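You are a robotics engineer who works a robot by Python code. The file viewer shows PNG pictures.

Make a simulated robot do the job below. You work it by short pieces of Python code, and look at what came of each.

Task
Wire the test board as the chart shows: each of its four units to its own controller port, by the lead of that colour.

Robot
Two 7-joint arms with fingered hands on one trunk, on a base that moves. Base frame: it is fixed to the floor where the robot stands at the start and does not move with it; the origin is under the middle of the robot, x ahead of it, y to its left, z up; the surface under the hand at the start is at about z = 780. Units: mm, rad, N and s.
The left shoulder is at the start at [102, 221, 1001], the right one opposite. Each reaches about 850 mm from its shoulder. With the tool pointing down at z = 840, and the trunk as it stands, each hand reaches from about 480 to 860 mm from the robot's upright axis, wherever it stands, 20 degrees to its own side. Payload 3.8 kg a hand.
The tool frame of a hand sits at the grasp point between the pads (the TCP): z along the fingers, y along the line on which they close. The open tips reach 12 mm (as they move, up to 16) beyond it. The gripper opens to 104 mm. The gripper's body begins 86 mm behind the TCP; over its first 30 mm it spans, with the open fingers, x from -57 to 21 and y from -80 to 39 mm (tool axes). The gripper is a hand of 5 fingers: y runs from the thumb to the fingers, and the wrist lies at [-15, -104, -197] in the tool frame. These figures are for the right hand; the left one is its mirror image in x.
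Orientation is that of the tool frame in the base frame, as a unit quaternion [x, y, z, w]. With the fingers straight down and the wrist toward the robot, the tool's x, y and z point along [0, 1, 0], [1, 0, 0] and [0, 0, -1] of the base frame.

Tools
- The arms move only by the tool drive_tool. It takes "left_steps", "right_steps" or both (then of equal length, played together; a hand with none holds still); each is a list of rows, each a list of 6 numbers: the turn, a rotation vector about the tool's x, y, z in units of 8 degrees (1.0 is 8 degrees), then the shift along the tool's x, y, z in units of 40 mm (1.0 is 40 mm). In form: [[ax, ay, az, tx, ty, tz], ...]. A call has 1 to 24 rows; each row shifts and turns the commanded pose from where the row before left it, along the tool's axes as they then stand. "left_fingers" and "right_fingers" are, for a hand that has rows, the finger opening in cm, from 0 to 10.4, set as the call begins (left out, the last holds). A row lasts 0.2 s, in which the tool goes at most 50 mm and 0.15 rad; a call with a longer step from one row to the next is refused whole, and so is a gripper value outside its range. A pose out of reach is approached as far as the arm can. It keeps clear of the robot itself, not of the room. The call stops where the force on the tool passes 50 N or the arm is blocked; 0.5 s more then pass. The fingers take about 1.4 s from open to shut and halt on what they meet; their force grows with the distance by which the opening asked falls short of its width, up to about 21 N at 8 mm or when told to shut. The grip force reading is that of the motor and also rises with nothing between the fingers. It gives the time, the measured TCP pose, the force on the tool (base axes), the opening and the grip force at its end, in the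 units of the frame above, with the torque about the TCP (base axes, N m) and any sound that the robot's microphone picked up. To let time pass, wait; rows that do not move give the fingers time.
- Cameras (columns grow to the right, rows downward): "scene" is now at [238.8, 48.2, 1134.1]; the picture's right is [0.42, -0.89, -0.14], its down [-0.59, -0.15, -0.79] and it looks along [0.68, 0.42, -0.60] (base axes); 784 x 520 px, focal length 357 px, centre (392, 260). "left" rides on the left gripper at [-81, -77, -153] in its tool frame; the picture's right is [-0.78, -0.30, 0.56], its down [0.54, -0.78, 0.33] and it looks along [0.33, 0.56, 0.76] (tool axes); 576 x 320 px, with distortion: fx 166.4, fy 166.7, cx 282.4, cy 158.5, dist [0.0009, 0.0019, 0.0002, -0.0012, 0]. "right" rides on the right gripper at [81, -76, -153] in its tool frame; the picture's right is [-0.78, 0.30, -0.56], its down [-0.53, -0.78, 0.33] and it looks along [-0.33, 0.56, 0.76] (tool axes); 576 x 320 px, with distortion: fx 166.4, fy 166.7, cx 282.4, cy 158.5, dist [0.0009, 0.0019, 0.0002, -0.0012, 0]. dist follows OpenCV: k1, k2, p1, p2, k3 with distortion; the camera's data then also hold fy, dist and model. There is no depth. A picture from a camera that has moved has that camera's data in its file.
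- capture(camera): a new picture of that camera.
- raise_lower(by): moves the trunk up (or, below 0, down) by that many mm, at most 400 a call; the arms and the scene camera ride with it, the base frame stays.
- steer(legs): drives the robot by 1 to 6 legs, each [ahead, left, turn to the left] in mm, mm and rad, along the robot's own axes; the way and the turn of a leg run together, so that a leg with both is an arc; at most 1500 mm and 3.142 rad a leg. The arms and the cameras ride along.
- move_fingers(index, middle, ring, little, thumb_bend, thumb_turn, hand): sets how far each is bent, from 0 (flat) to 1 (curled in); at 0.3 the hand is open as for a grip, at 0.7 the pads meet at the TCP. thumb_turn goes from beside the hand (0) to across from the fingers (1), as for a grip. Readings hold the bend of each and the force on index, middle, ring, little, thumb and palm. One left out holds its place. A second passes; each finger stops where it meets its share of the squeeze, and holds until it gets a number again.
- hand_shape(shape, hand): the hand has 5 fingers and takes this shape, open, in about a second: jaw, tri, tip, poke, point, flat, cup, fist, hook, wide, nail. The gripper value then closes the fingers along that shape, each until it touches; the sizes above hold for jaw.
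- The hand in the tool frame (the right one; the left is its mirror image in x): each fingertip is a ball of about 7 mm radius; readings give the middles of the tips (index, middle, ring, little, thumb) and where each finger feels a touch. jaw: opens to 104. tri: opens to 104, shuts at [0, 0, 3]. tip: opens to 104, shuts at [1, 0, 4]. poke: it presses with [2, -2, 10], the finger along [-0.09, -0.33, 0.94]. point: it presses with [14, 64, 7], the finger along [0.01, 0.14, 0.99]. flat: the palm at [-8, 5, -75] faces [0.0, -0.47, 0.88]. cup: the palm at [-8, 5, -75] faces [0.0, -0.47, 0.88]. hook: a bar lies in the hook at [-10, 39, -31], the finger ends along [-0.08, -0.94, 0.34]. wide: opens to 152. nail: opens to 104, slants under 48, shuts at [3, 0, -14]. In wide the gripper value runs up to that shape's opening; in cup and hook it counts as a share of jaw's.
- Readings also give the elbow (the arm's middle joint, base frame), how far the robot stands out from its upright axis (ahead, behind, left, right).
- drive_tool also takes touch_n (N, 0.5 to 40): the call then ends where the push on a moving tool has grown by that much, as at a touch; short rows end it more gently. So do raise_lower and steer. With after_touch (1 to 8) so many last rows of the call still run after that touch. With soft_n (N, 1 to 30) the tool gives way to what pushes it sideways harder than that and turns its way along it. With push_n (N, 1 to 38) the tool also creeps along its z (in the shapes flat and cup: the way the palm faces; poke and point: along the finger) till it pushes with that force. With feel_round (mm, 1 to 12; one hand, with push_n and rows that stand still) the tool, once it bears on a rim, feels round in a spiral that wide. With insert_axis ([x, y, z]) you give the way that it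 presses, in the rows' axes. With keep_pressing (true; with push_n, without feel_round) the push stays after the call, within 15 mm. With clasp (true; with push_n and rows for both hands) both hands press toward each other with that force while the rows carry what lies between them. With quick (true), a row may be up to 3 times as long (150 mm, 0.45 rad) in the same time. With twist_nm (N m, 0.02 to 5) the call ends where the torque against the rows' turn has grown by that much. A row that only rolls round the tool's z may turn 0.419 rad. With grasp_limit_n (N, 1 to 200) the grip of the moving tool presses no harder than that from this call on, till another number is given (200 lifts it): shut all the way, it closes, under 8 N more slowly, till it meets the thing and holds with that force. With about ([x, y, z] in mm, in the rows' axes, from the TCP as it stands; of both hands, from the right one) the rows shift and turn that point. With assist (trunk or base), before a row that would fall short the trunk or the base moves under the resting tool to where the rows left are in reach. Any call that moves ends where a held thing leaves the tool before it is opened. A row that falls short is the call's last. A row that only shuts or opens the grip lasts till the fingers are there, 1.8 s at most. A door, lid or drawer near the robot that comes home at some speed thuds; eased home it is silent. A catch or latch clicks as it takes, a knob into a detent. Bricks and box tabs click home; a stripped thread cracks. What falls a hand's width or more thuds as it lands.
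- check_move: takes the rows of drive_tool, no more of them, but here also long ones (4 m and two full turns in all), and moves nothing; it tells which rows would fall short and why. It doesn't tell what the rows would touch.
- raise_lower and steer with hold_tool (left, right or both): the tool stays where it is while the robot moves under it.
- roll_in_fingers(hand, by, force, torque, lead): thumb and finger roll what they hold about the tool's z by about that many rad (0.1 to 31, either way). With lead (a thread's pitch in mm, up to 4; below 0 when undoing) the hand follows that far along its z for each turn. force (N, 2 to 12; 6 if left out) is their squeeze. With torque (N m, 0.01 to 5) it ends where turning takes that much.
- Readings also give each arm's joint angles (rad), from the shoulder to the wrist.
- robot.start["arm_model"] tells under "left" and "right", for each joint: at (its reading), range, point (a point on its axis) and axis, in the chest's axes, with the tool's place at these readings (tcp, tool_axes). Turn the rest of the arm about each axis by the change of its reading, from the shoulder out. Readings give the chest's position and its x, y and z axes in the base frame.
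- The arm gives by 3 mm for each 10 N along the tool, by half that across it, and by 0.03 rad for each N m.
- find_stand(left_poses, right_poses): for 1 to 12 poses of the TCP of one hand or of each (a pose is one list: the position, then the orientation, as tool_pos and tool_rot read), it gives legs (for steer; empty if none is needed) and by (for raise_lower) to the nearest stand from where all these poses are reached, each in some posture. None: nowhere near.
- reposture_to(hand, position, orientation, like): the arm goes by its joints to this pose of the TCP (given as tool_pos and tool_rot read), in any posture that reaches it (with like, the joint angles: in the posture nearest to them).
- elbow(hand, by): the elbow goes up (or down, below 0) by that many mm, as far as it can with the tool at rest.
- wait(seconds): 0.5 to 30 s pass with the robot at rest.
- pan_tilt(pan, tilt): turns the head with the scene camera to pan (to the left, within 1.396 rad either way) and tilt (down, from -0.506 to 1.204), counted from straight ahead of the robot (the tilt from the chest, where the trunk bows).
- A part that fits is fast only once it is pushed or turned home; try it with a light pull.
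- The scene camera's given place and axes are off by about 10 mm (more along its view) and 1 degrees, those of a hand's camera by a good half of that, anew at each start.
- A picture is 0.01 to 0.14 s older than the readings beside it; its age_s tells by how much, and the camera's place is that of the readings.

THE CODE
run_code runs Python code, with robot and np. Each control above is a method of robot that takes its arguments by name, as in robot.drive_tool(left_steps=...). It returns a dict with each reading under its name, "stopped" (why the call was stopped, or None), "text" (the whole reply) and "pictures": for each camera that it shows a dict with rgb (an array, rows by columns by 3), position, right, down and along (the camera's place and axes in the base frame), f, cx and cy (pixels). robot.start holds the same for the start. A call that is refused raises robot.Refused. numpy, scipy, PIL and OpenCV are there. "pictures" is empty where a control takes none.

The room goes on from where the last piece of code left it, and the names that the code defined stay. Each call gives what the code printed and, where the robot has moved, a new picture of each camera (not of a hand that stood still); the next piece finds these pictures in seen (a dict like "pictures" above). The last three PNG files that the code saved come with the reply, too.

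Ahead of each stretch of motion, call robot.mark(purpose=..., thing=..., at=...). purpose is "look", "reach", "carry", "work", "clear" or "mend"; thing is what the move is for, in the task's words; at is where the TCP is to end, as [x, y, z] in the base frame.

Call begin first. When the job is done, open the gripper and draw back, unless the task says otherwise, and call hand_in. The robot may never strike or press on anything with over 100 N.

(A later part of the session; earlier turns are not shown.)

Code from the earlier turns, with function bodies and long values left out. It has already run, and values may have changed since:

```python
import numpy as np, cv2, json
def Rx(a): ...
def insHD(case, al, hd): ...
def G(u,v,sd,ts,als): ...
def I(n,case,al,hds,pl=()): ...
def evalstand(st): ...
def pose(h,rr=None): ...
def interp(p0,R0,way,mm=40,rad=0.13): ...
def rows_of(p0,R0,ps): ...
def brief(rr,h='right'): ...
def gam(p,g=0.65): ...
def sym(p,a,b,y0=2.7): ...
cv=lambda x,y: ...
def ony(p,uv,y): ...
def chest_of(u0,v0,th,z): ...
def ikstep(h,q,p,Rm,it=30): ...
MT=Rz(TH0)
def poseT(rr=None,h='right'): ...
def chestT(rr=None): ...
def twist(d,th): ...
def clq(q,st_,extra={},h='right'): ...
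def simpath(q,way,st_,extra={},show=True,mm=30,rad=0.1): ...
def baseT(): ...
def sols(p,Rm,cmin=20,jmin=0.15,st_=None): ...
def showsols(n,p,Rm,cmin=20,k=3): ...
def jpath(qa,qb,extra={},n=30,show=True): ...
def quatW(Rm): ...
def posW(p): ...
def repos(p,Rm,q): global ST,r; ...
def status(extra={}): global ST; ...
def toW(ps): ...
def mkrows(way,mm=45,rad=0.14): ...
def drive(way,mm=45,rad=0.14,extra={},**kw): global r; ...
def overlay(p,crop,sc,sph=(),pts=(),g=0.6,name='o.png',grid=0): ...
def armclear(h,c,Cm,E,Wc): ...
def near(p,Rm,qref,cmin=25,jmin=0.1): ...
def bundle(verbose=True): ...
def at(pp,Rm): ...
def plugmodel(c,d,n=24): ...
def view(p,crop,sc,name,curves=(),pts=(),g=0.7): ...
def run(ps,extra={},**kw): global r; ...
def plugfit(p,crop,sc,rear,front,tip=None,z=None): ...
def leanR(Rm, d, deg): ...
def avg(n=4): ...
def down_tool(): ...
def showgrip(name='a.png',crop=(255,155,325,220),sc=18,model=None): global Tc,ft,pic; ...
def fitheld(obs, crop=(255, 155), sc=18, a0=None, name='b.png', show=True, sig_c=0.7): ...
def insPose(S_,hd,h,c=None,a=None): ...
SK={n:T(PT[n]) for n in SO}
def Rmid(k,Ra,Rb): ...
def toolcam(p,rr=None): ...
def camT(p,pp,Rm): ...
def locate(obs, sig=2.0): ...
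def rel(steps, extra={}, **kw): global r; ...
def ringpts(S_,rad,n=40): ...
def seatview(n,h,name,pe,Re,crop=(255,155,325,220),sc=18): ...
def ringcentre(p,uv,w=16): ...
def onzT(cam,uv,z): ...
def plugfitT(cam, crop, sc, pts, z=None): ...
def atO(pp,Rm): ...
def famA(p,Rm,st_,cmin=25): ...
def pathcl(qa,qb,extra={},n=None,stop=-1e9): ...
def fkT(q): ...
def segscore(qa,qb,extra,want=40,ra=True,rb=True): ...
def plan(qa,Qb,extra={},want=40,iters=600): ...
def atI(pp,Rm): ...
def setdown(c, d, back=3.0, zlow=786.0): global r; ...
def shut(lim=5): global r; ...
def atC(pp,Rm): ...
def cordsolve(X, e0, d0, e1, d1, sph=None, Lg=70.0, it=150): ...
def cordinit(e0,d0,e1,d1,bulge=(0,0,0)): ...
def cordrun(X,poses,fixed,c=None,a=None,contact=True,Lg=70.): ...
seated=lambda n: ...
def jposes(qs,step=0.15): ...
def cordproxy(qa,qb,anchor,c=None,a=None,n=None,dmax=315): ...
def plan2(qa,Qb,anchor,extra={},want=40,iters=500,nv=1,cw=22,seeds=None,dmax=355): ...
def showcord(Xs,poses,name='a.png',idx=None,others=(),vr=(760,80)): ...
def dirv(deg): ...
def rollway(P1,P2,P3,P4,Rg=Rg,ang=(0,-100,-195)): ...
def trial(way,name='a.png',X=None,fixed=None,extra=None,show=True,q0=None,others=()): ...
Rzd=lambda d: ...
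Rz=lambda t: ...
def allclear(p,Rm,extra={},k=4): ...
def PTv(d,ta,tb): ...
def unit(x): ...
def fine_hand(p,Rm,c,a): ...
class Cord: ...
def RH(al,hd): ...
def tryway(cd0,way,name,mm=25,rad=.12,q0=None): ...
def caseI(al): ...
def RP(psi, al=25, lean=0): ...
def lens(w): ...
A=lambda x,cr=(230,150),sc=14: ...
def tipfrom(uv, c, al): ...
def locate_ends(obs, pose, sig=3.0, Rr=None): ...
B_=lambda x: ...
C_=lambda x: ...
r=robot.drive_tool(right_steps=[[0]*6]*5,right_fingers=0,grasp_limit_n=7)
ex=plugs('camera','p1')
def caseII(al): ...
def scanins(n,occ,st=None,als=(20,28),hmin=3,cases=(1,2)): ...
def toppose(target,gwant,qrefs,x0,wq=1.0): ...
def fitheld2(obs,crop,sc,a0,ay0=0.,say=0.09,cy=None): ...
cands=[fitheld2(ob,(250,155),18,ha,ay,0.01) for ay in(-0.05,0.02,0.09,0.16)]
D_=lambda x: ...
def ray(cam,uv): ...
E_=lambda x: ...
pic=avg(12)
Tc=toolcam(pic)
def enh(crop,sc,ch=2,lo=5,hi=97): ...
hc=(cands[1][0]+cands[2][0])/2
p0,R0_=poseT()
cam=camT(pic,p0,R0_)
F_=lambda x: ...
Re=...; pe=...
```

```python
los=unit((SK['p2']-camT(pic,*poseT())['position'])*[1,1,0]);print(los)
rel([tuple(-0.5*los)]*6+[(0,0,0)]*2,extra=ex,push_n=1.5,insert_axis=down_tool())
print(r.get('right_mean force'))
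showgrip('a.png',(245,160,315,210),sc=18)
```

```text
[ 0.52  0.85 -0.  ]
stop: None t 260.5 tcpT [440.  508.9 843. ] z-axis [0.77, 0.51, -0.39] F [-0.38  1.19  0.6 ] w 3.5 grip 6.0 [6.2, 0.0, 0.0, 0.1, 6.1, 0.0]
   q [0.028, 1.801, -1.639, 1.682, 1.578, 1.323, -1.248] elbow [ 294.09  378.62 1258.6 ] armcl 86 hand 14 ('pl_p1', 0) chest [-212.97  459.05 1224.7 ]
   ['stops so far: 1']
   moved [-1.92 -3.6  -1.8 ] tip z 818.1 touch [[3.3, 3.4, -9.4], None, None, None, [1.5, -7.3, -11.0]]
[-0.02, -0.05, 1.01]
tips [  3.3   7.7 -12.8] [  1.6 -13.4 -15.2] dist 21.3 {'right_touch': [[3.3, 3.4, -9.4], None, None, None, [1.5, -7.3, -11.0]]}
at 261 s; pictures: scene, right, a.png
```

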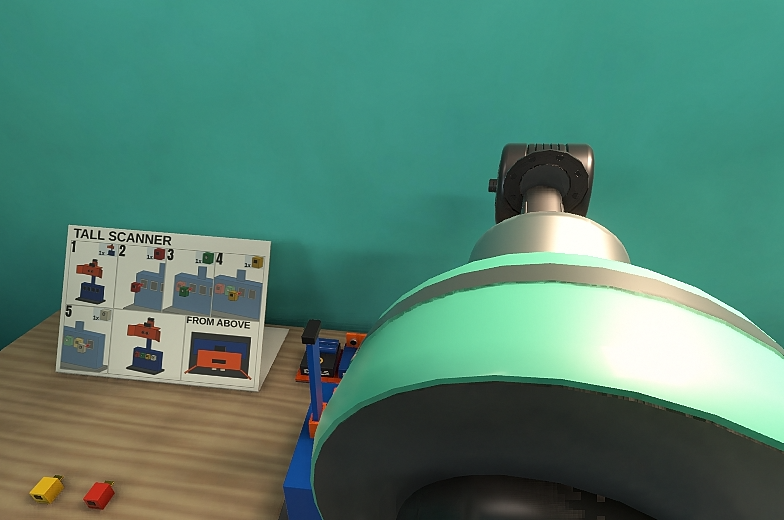

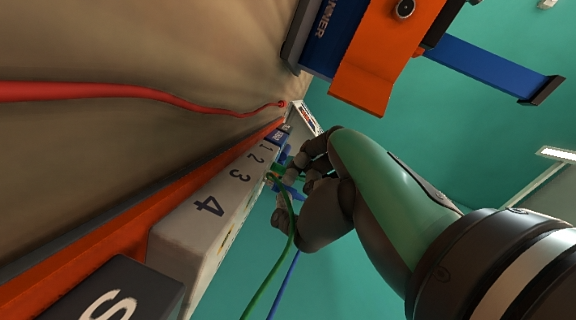

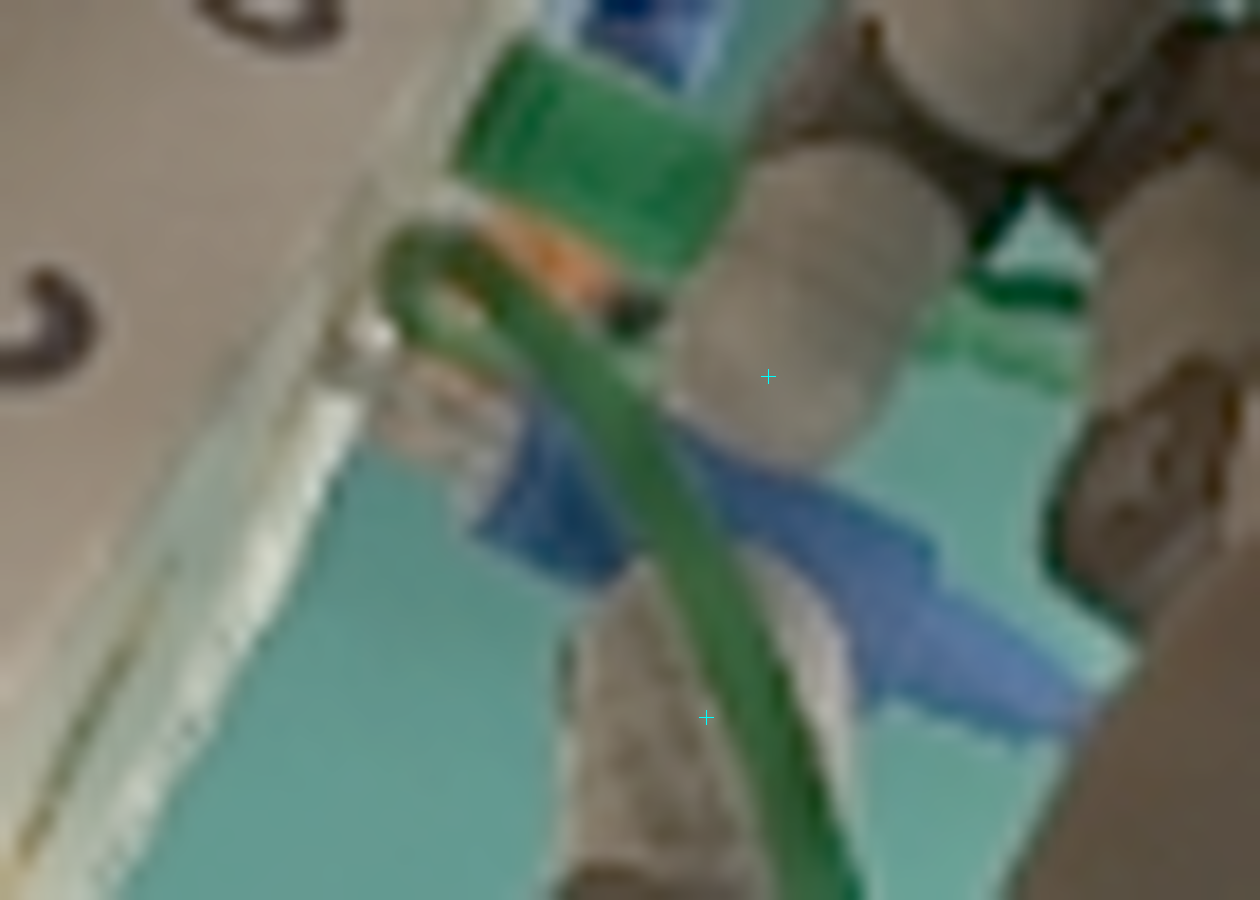

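```python
rel([(0.2,0.2,-1)]*5,extra=ex,touch_n=4)
showgrip('a.png',(245,160,315,210),sc=18)
```

```text
stop: stopped in row 5 (right hand): the force on the tool changed by as much as was asked; the commanded pose now lies on the row's line, as far along as the tool got t 262.3 tcpT [441.53 509.42 840.9 ] z-axis [0.77, 0.51, -0.39] F [0.  0.  2.7] w 3.4 grip 12.8 [13.1, 0.0, 0.0, 0.0, 12.9, 0.0]
   q [0.028, 1.796, -1.639, 1.674, 1.576, 1.321, -1.246] elbow [ 299.1   380.81 1259.3 ] armcl 84 hand 13 ('pl_p1', 0) chest [-213.09  458.97 1224.6 ]
   ['stops so far: 1', "stopped in row 5 (right hand): the force on the tool changed by as much as was asked; the commanded pose now lies on the row's line, as far along as the tool got"]
   moved [ 1.53  0.52 -2.1 ] tip z 816.0 touch [[1.9, 1.7, -10.2], None, None, None, [1.6, -7.3, -10.2]]
tips [  3.3   7.7 -12.8] [  1.5 -11.9 -14.9] dist 19.8 {'right_touch': [[1.9, 1.7, -10.2], None, None, None, [1.6, -7.3, -10.2]]}
at 262 s; pictures: scene, a.png
```

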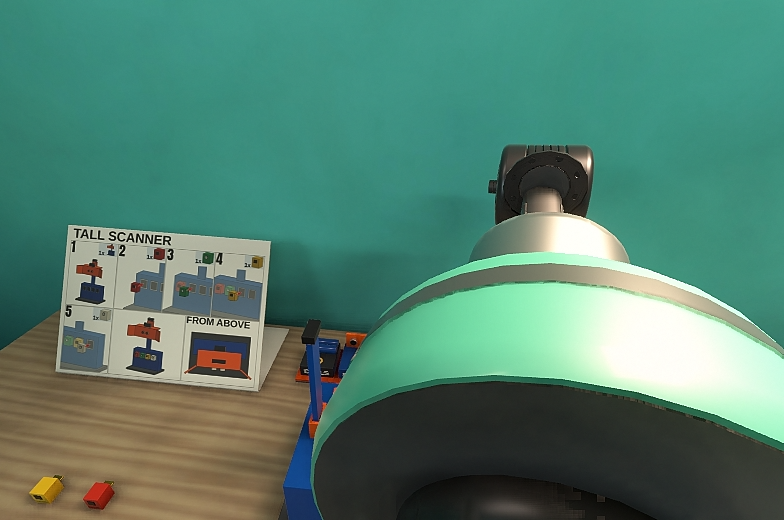

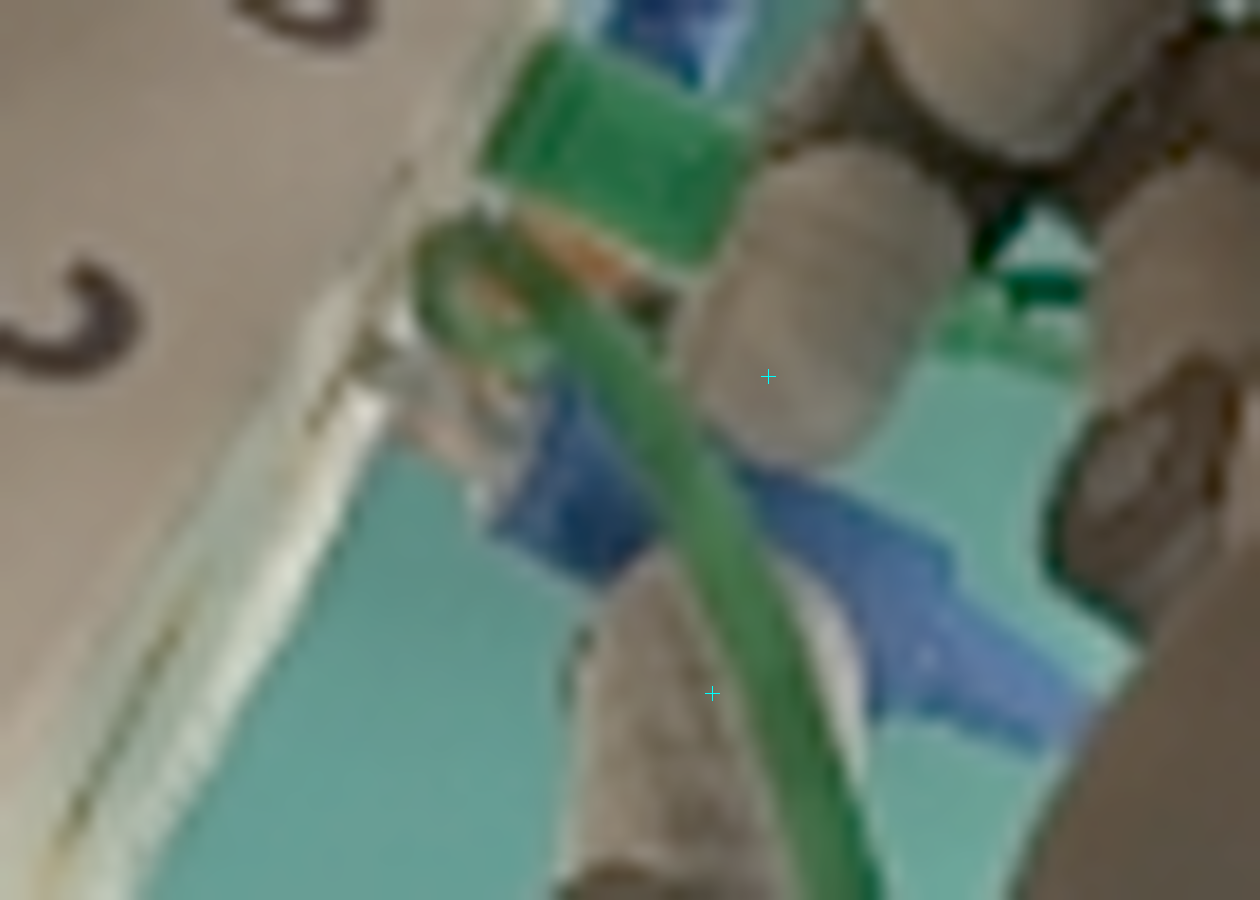

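```python
rel([(0.12,0.08,-2)]*8+[(0,0,-1.2)]*2,extra=ex,grasp_limit_n=18,touch_n=20)
showgrip('a.png',(245,160,315,210),sc=18)
```

```text
stop: None t 264.5 tcpT [442.3 511.3 828.7] z-axis [0.77, 0.51, -0.38] F [ 0.2  -1.06 19.2 ] w 3.9 grip 17.9 [17.5, 0.1, 0.0, 0.1, 22.1, 0.0]
   q [0.03, 1.744, -1.634, 1.623, 1.581, 1.319, -1.246] elbow [ 296.92  377.46 1243.5 ] armcl 72 hand 3 ('board', 0) chest [-213.82  459.93 1225.7 ]
   ['stops so far: 1']
   moved [  0.77   1.89 -12.2 ] tip z 803.7 touch [[1.3, 3.7, -11.2], None, None, None, [-2.2, -7.7, -11.8]]
tips [  3.3   7.7 -12.8] [ -3.2 -11.1 -16.1] dist 20.2 {'right_touch': [[1.3, 3.7, -11.2], None, None, None, [-2.2, -7.7, -11.8]]}
at 265 s; pictures: scene, right, a.png
```

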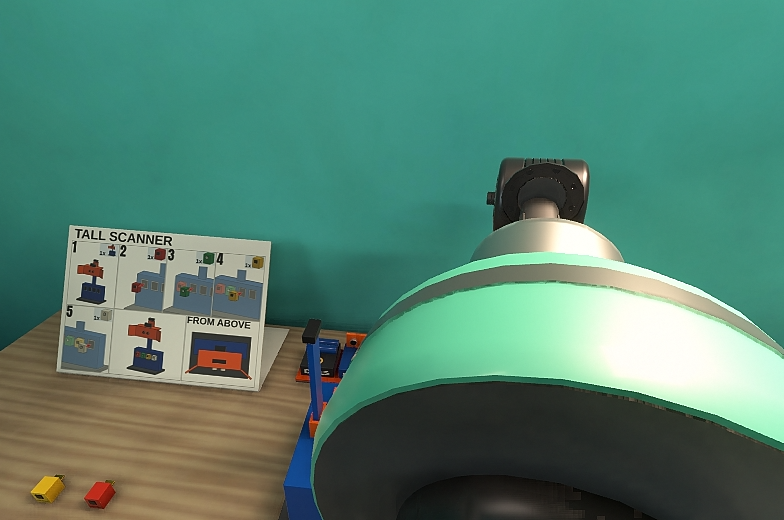

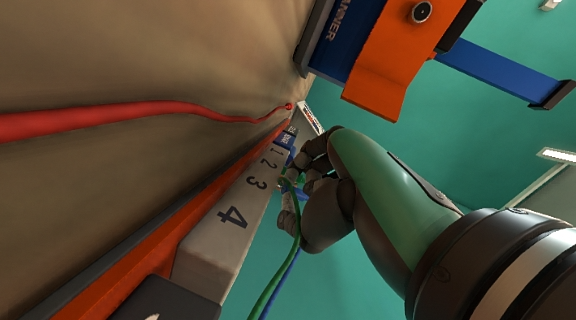

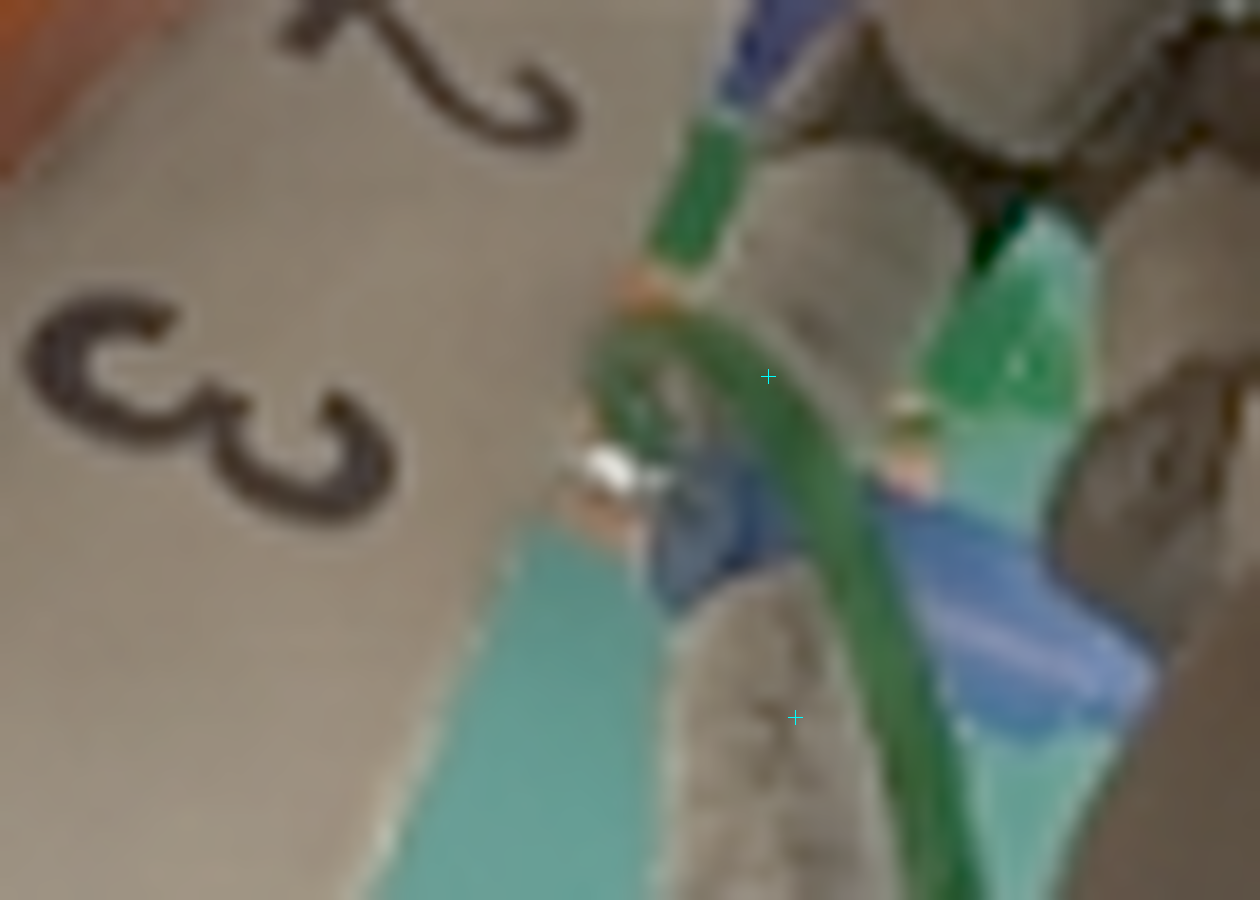

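```python
p0,R0_=poseT();F=MT.T@np.array(r['right_ft_force']);Tq=MT.T@np.array(r['right_torque'])*1000
arm_=np.cross(F,Tq)/(F@F);print(F,Tq,'line of force through',p0+arm_-F/F[2]*(p0+arm_)[2]+F/F[2]*820,'socket',SK['p2'])
print(allclear(p0,R0_,ex))
pe,Re=p0+[-1,-2.3,-.6],R0_
view(camT(pic,pe,Re),(265,165,320,210),22,'a.png',plugmodel(SK['p2']+[0,0,19.],np.array([0,0,-1.])),g=0.5)
view(Tc,(265,165,320,210),22,'b.png',g=0.5)
```

```text
[ 0.2  -1.06 19.2 ] [-112.94  205.29  -20.  ] line of force through [431.61 505.92 820.  ] socket [430.91 497.45 820.09]
[(2.0, 'board', 0), (10.7, 'pl_p1', 0), (12.7, 'table', 17), (30.9, 'plate', 0)]
at 265 s; pictures: a.png, b.png
```

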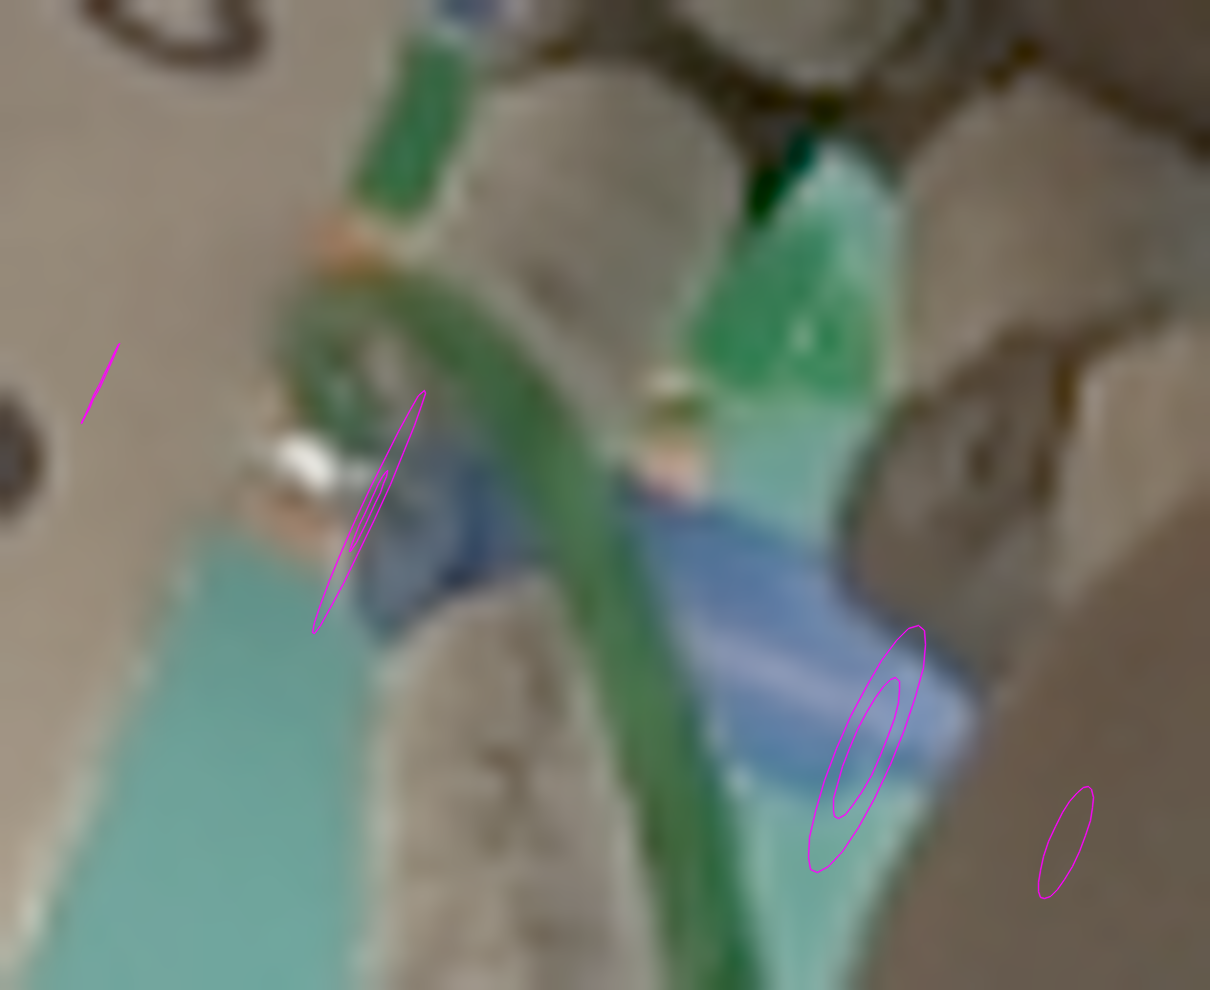

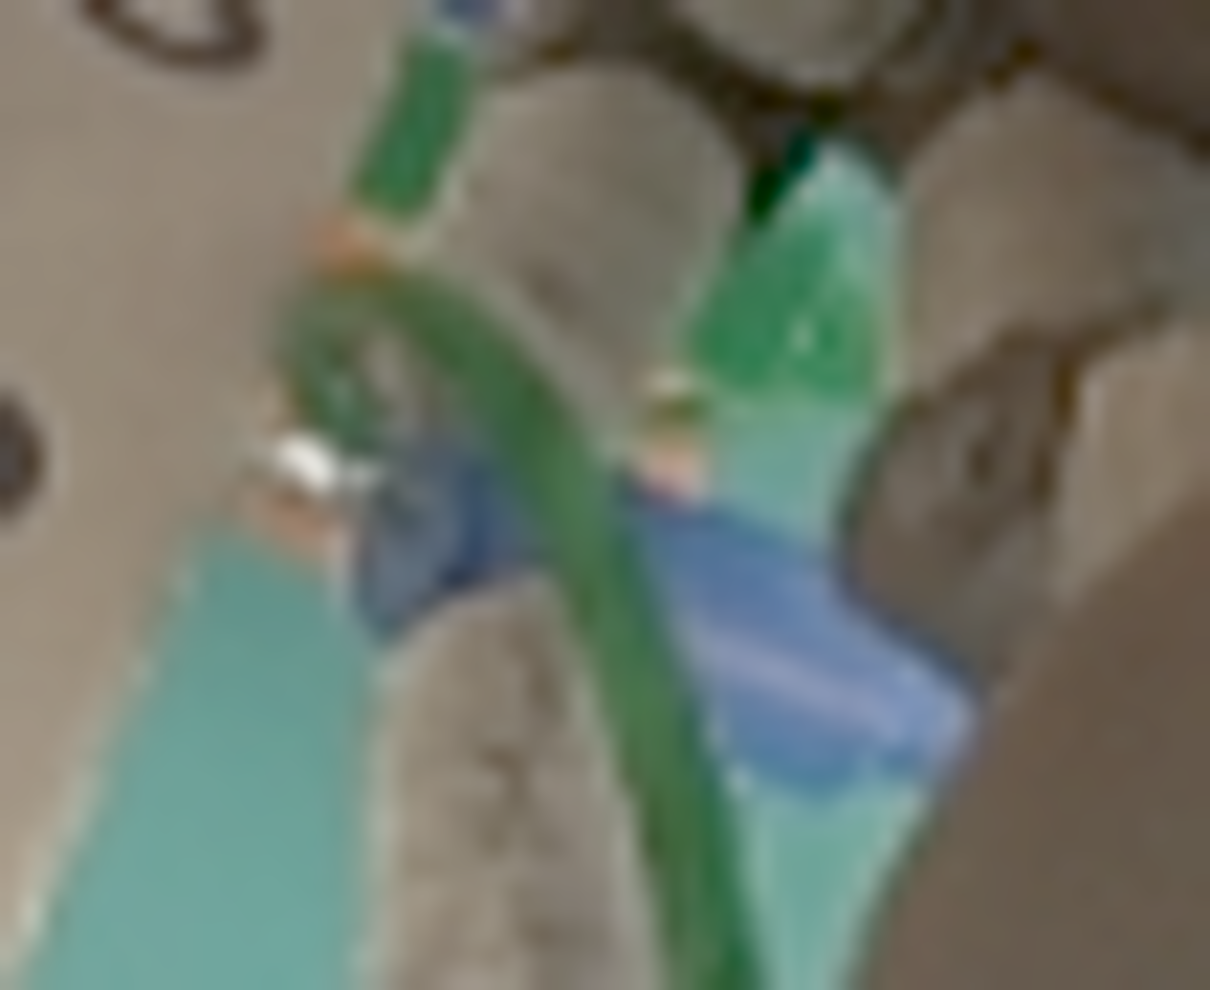

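```python
robot.mark(purpose='mend',thing='blue plug slanted in port 2',at=posW(poseT()[0]+[-2.5,-4.5,6]))
rel([tuple(-1.1*los+[0,0,2.2])]*4+[tuple(-0.6*los+[0,0,0.5]),(0,0,0),(0,0,0)],extra=ex)
print(r.get('right_mean force'),r['right_torque'])
showgrip('a.png',(255,160,320,210),sc=18)
```

```text
stop: None t 266.0 tcpT [440.42 507.39 831.9 ] z-axis [0.77, 0.51, -0.38] F [1.59 2.95 4.  ] w 2.8 grip 17.8 [17.9, 0.0, 0.1, 0.1, 16.2, 0.1]
   q [0.024, 1.759, -1.642, 1.644, 1.581, 1.333, -1.251] elbow [ 294.73  376.66 1250.5 ] armcl 76 hand 7 ('board', 0) chest [-212.27  459.01 1225.8 ]
   ['stops so far: 1']
   moved [-1.88 -3.91  3.2 ] tip z 806.9 touch [[2.6, 3.3, -10.1], None, None, None, [1.0, -7.9, -11.7]]
[0.2, 2.88, 3.32] [0.01, 0.04, -0.01]
tips [  4.3   8.2 -12.1] [ -1.3 -12.6 -15. ] dist 21.7 {'right_touch': [[2.6, 3.3, -10.1], None, None, None, [1.0, -7.9, -11.7]]}
at 266 s; pictures: scene, right, a.png
```

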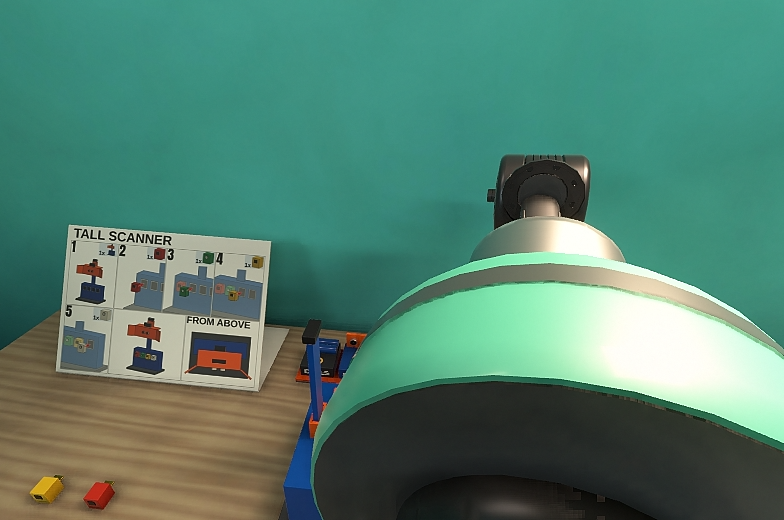

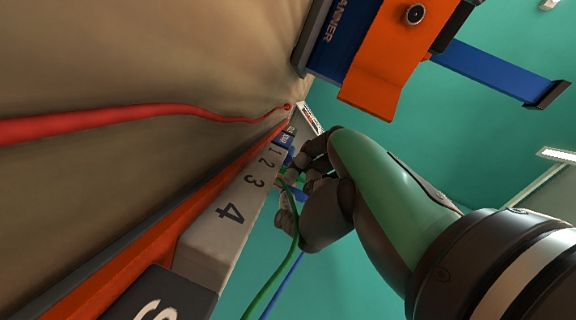

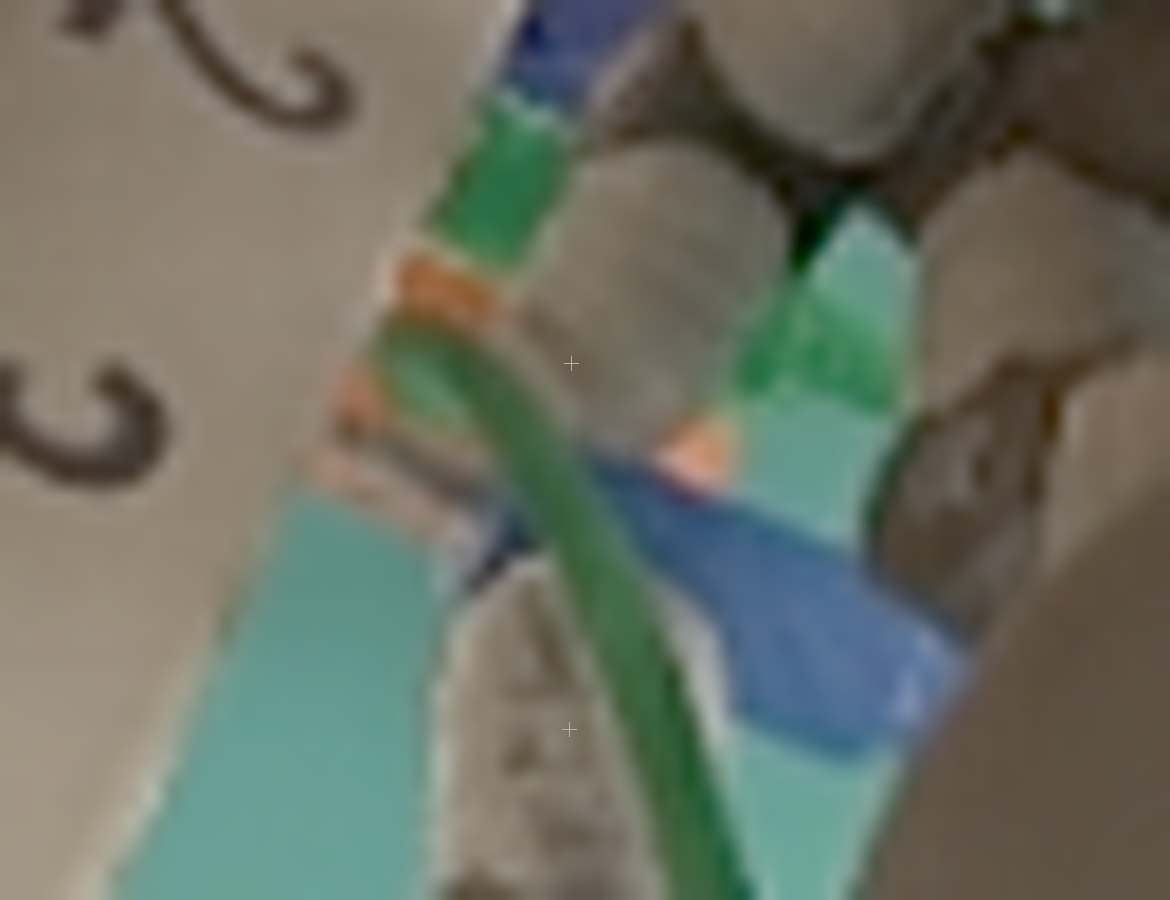

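```python
rel([(0,0,0),(0,0,0),(0,0,3),(0,0,4),(0,0,4)],extra=ex,right_fingers=2.1)
showgrip('a.png',(245,150,325,225),sc=15)
```

```text
stop: None t 268.8 tcpT [438.49 504.81 841.8 ] z-axis [0.77, 0.51, -0.39] F [-0.38  0.68  0.4 ] w 21.7 grip 0.1 [0.0, 0.1, 0.0, 0.0, 0.0, 0.0]
   q [0.021, 1.798, -1.646, 1.681, 1.578, 1.335, -1.25] elbow [ 293.64  378.4  1258.6 ] armcl 87 hand 16 ('pl_p1', 0) chest [-212.03  458.66 1225.8 ]
   ['stops so far: 1']
   moved [-1.93 -2.58  9.9 ] tip z 816.9 touch None
tips [  2.2  17.8 -14.9] [  2.6 -18.5 -14.5] dist 36.3 {}
at 269 s; pictures: scene, right, a.png
```

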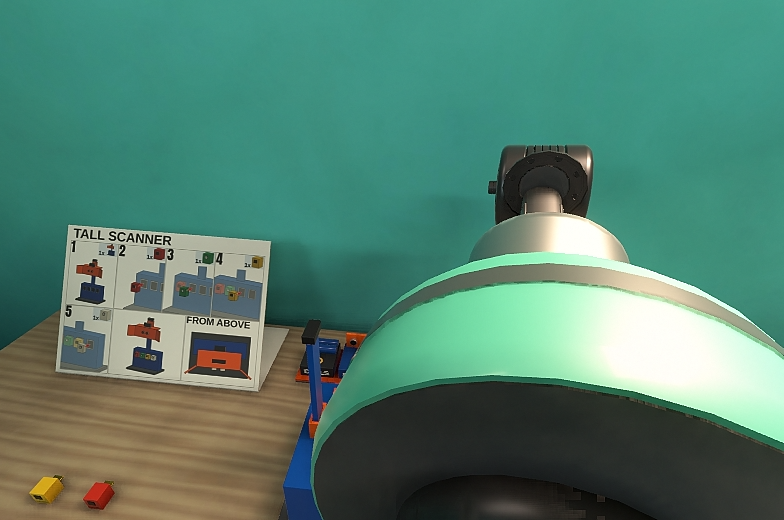

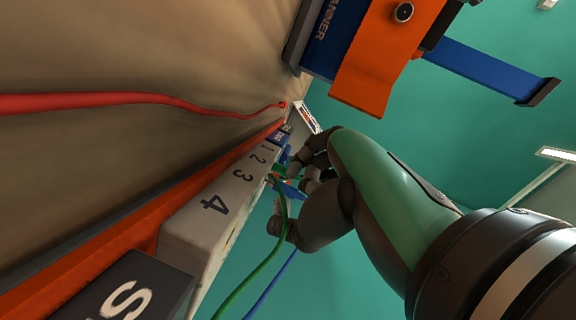

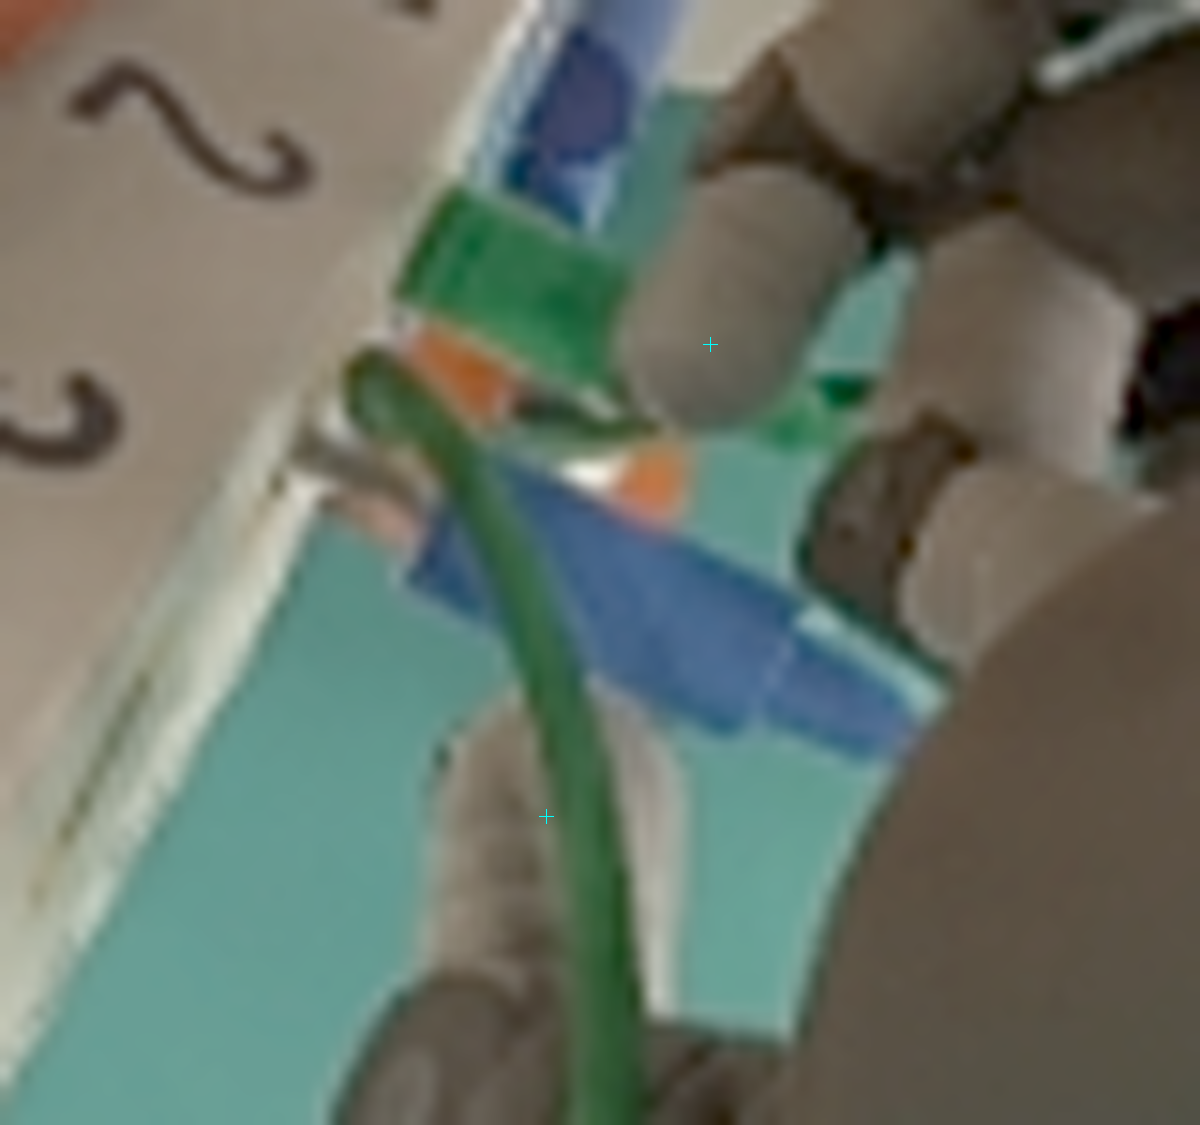

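```python
pic=avg(8);Tc=toolcam(pic);p0,R0_=poseT();cam=camT(pic,p0,R0_)
view(cam,(110,130,310,320),6,'b.png',pts=[SK[n] for n in SK]+[np.array([414,402,820.]),np.array([414,555,820.])],g=0.55)
print(R0_.T@(SK['p2']+[0,0,24]-p0))
```

```text
[  2.05  -1.79 -10.47]
at 269 s; pictures: b.png
```

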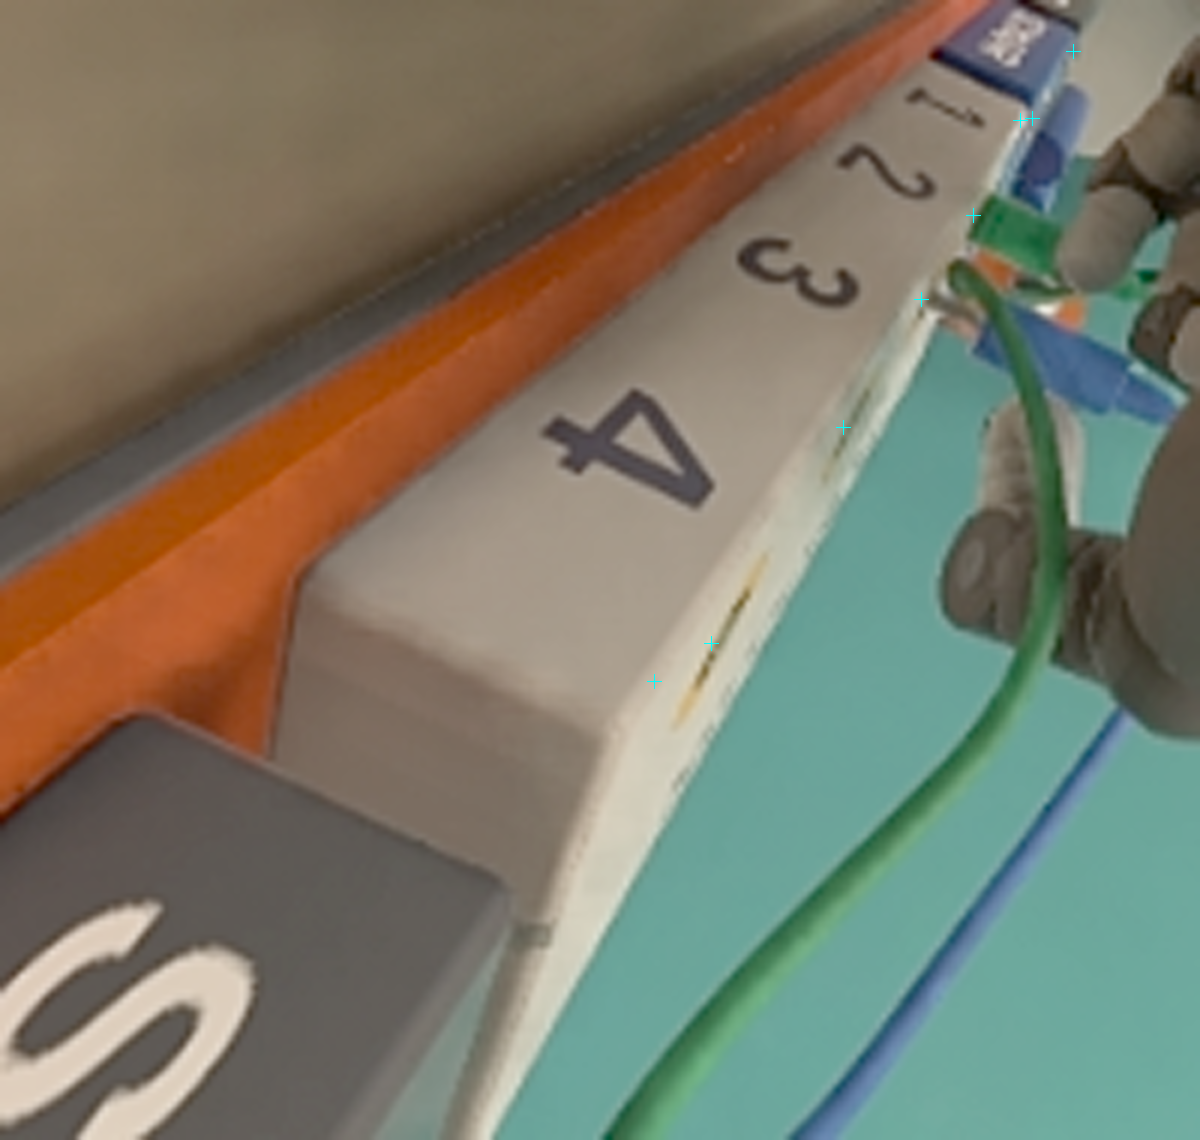

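```python
G_=lambda x:A(x,(110,130),6);H_=lambda x:A(x,(245,150),15)
pe,Re=locate(dict(p4=G_((722,638)),p3=H_((106,760)),p2=H_((300,445)),p1=H_((422,243))),sig=3)
print(Re.T@(SK['p2']+[0,0,24]-pe))
pe2,Re2=locate_ends([('p4',G_((768,553))),('p4',G_((675,729))),('p3',H_((172,625))),('p3',H_((33,910)))],poseT(),Rr=9.2)
print(Re2.T@(SK['p2']+[0,0,24]-pe2))
view(camT(pic,pe,Re),(245,150,325,225),15,'a.png',plugmodel(SK['p2']+[0,0,23.5],np.array([0,0,-1.]))+plugmodel(SK['p1']+[0,0,13],np.array([0,0,-1.])),g=0.55)
```

```text
shift [ 0.18 -0.81 -1.03 -2.58 -0.05  1.41] res [ 0.14  0.01 -0.04  0.12 -0.26  0.13  0.07 -0.36]
[  0.94  -1.08 -10.59]
shift [-1.82 -3.   -0.72 -0.69  0.1  -1.81  9.15] res [ 0.2 -0.4  0.1  0.1  0.3 -0.6 -0.6  0.9]
[ 0.06 -0.46 -7.82]
at 269 s; pictures: a.png
```

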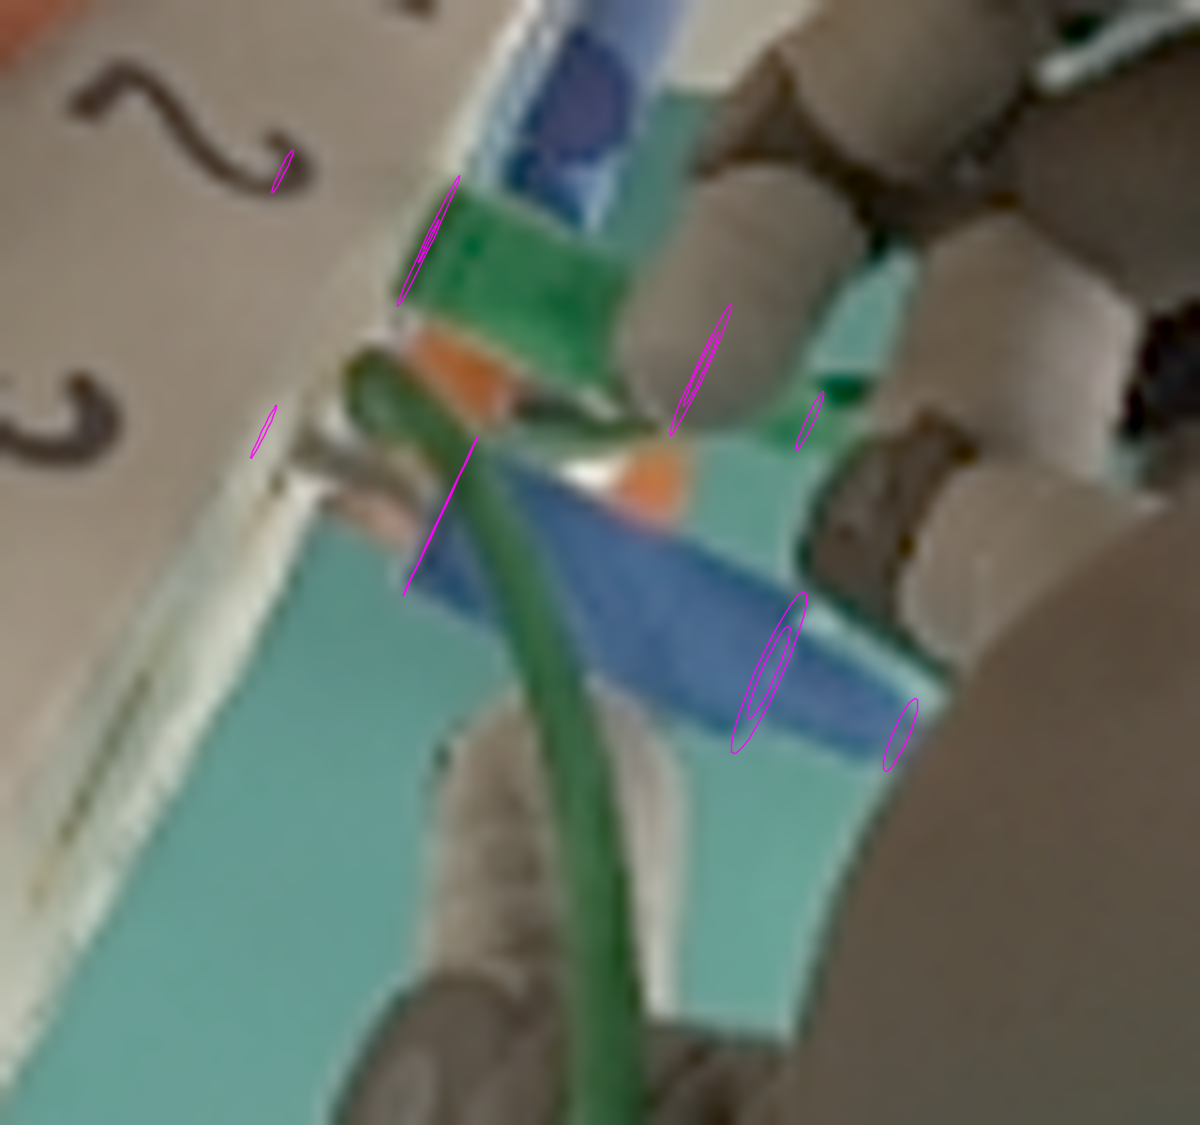

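```python
rel([(1.5,1.6,1.4)]*2,extra=ex)
r=robot.drive_tool(right_steps=[[0]*6]*5,right_fingers=0,grasp_limit_n=7);status();print(r.get('right_mean force'))
showgrip('a.png',(245,150,325,225),sc=15)
```

```text
stop: None t 269.5 tcpT [441.03 510.02 844.7 ] z-axis [0.77, 0.51, -0.39] F [ 0.4 -1.1 -0.1] w 21.7 grip 0.1 [0.2, 0.0, 0.0, 0.0, 0.1, 0.0]
   q [0.024, 1.806, -1.635, 1.682, 1.576, 1.323, -1.243] elbow [ 296.48  379.89 1261.5 ] armcl 87 hand 12 ('pl_p1', 0) chest [-211.93  458.64 1225.8 ]
   ['stops so far: 1']
   moved [2.54 5.21 2.9 ] tip z 819.8 touch None
stop: None t 271.6 tcpT [440.82 509.96 844.8 ] z-axis [0.77, 0.51, -0.39] F [-0.22  0.45 -0.1 ] w 6.7 grip 6.8 [5.7, 0.0, 0.0, 0.1, 5.2, 0.0]
   q [0.024, 1.808, -1.637, 1.682, 1.576, 1.323, -1.243] elbow [ 296.48  379.89 1261.5 ] armcl 88 hand 19 ('board', 0) chest [-212.03  458.66 1225.8 ]
   ['stops so far: 1']
[-0.21, 0.2, 0.35]
tips [  4.4   9.  -14.4] [  2.3 -12.9 -16.4] dist 22.1 {'right_touch': [[3.8, 5.4, -13.2], None, None, None, [1.9, -6.6, -14.0]]}
at 272 s; pictures: scene, right, a.png
```

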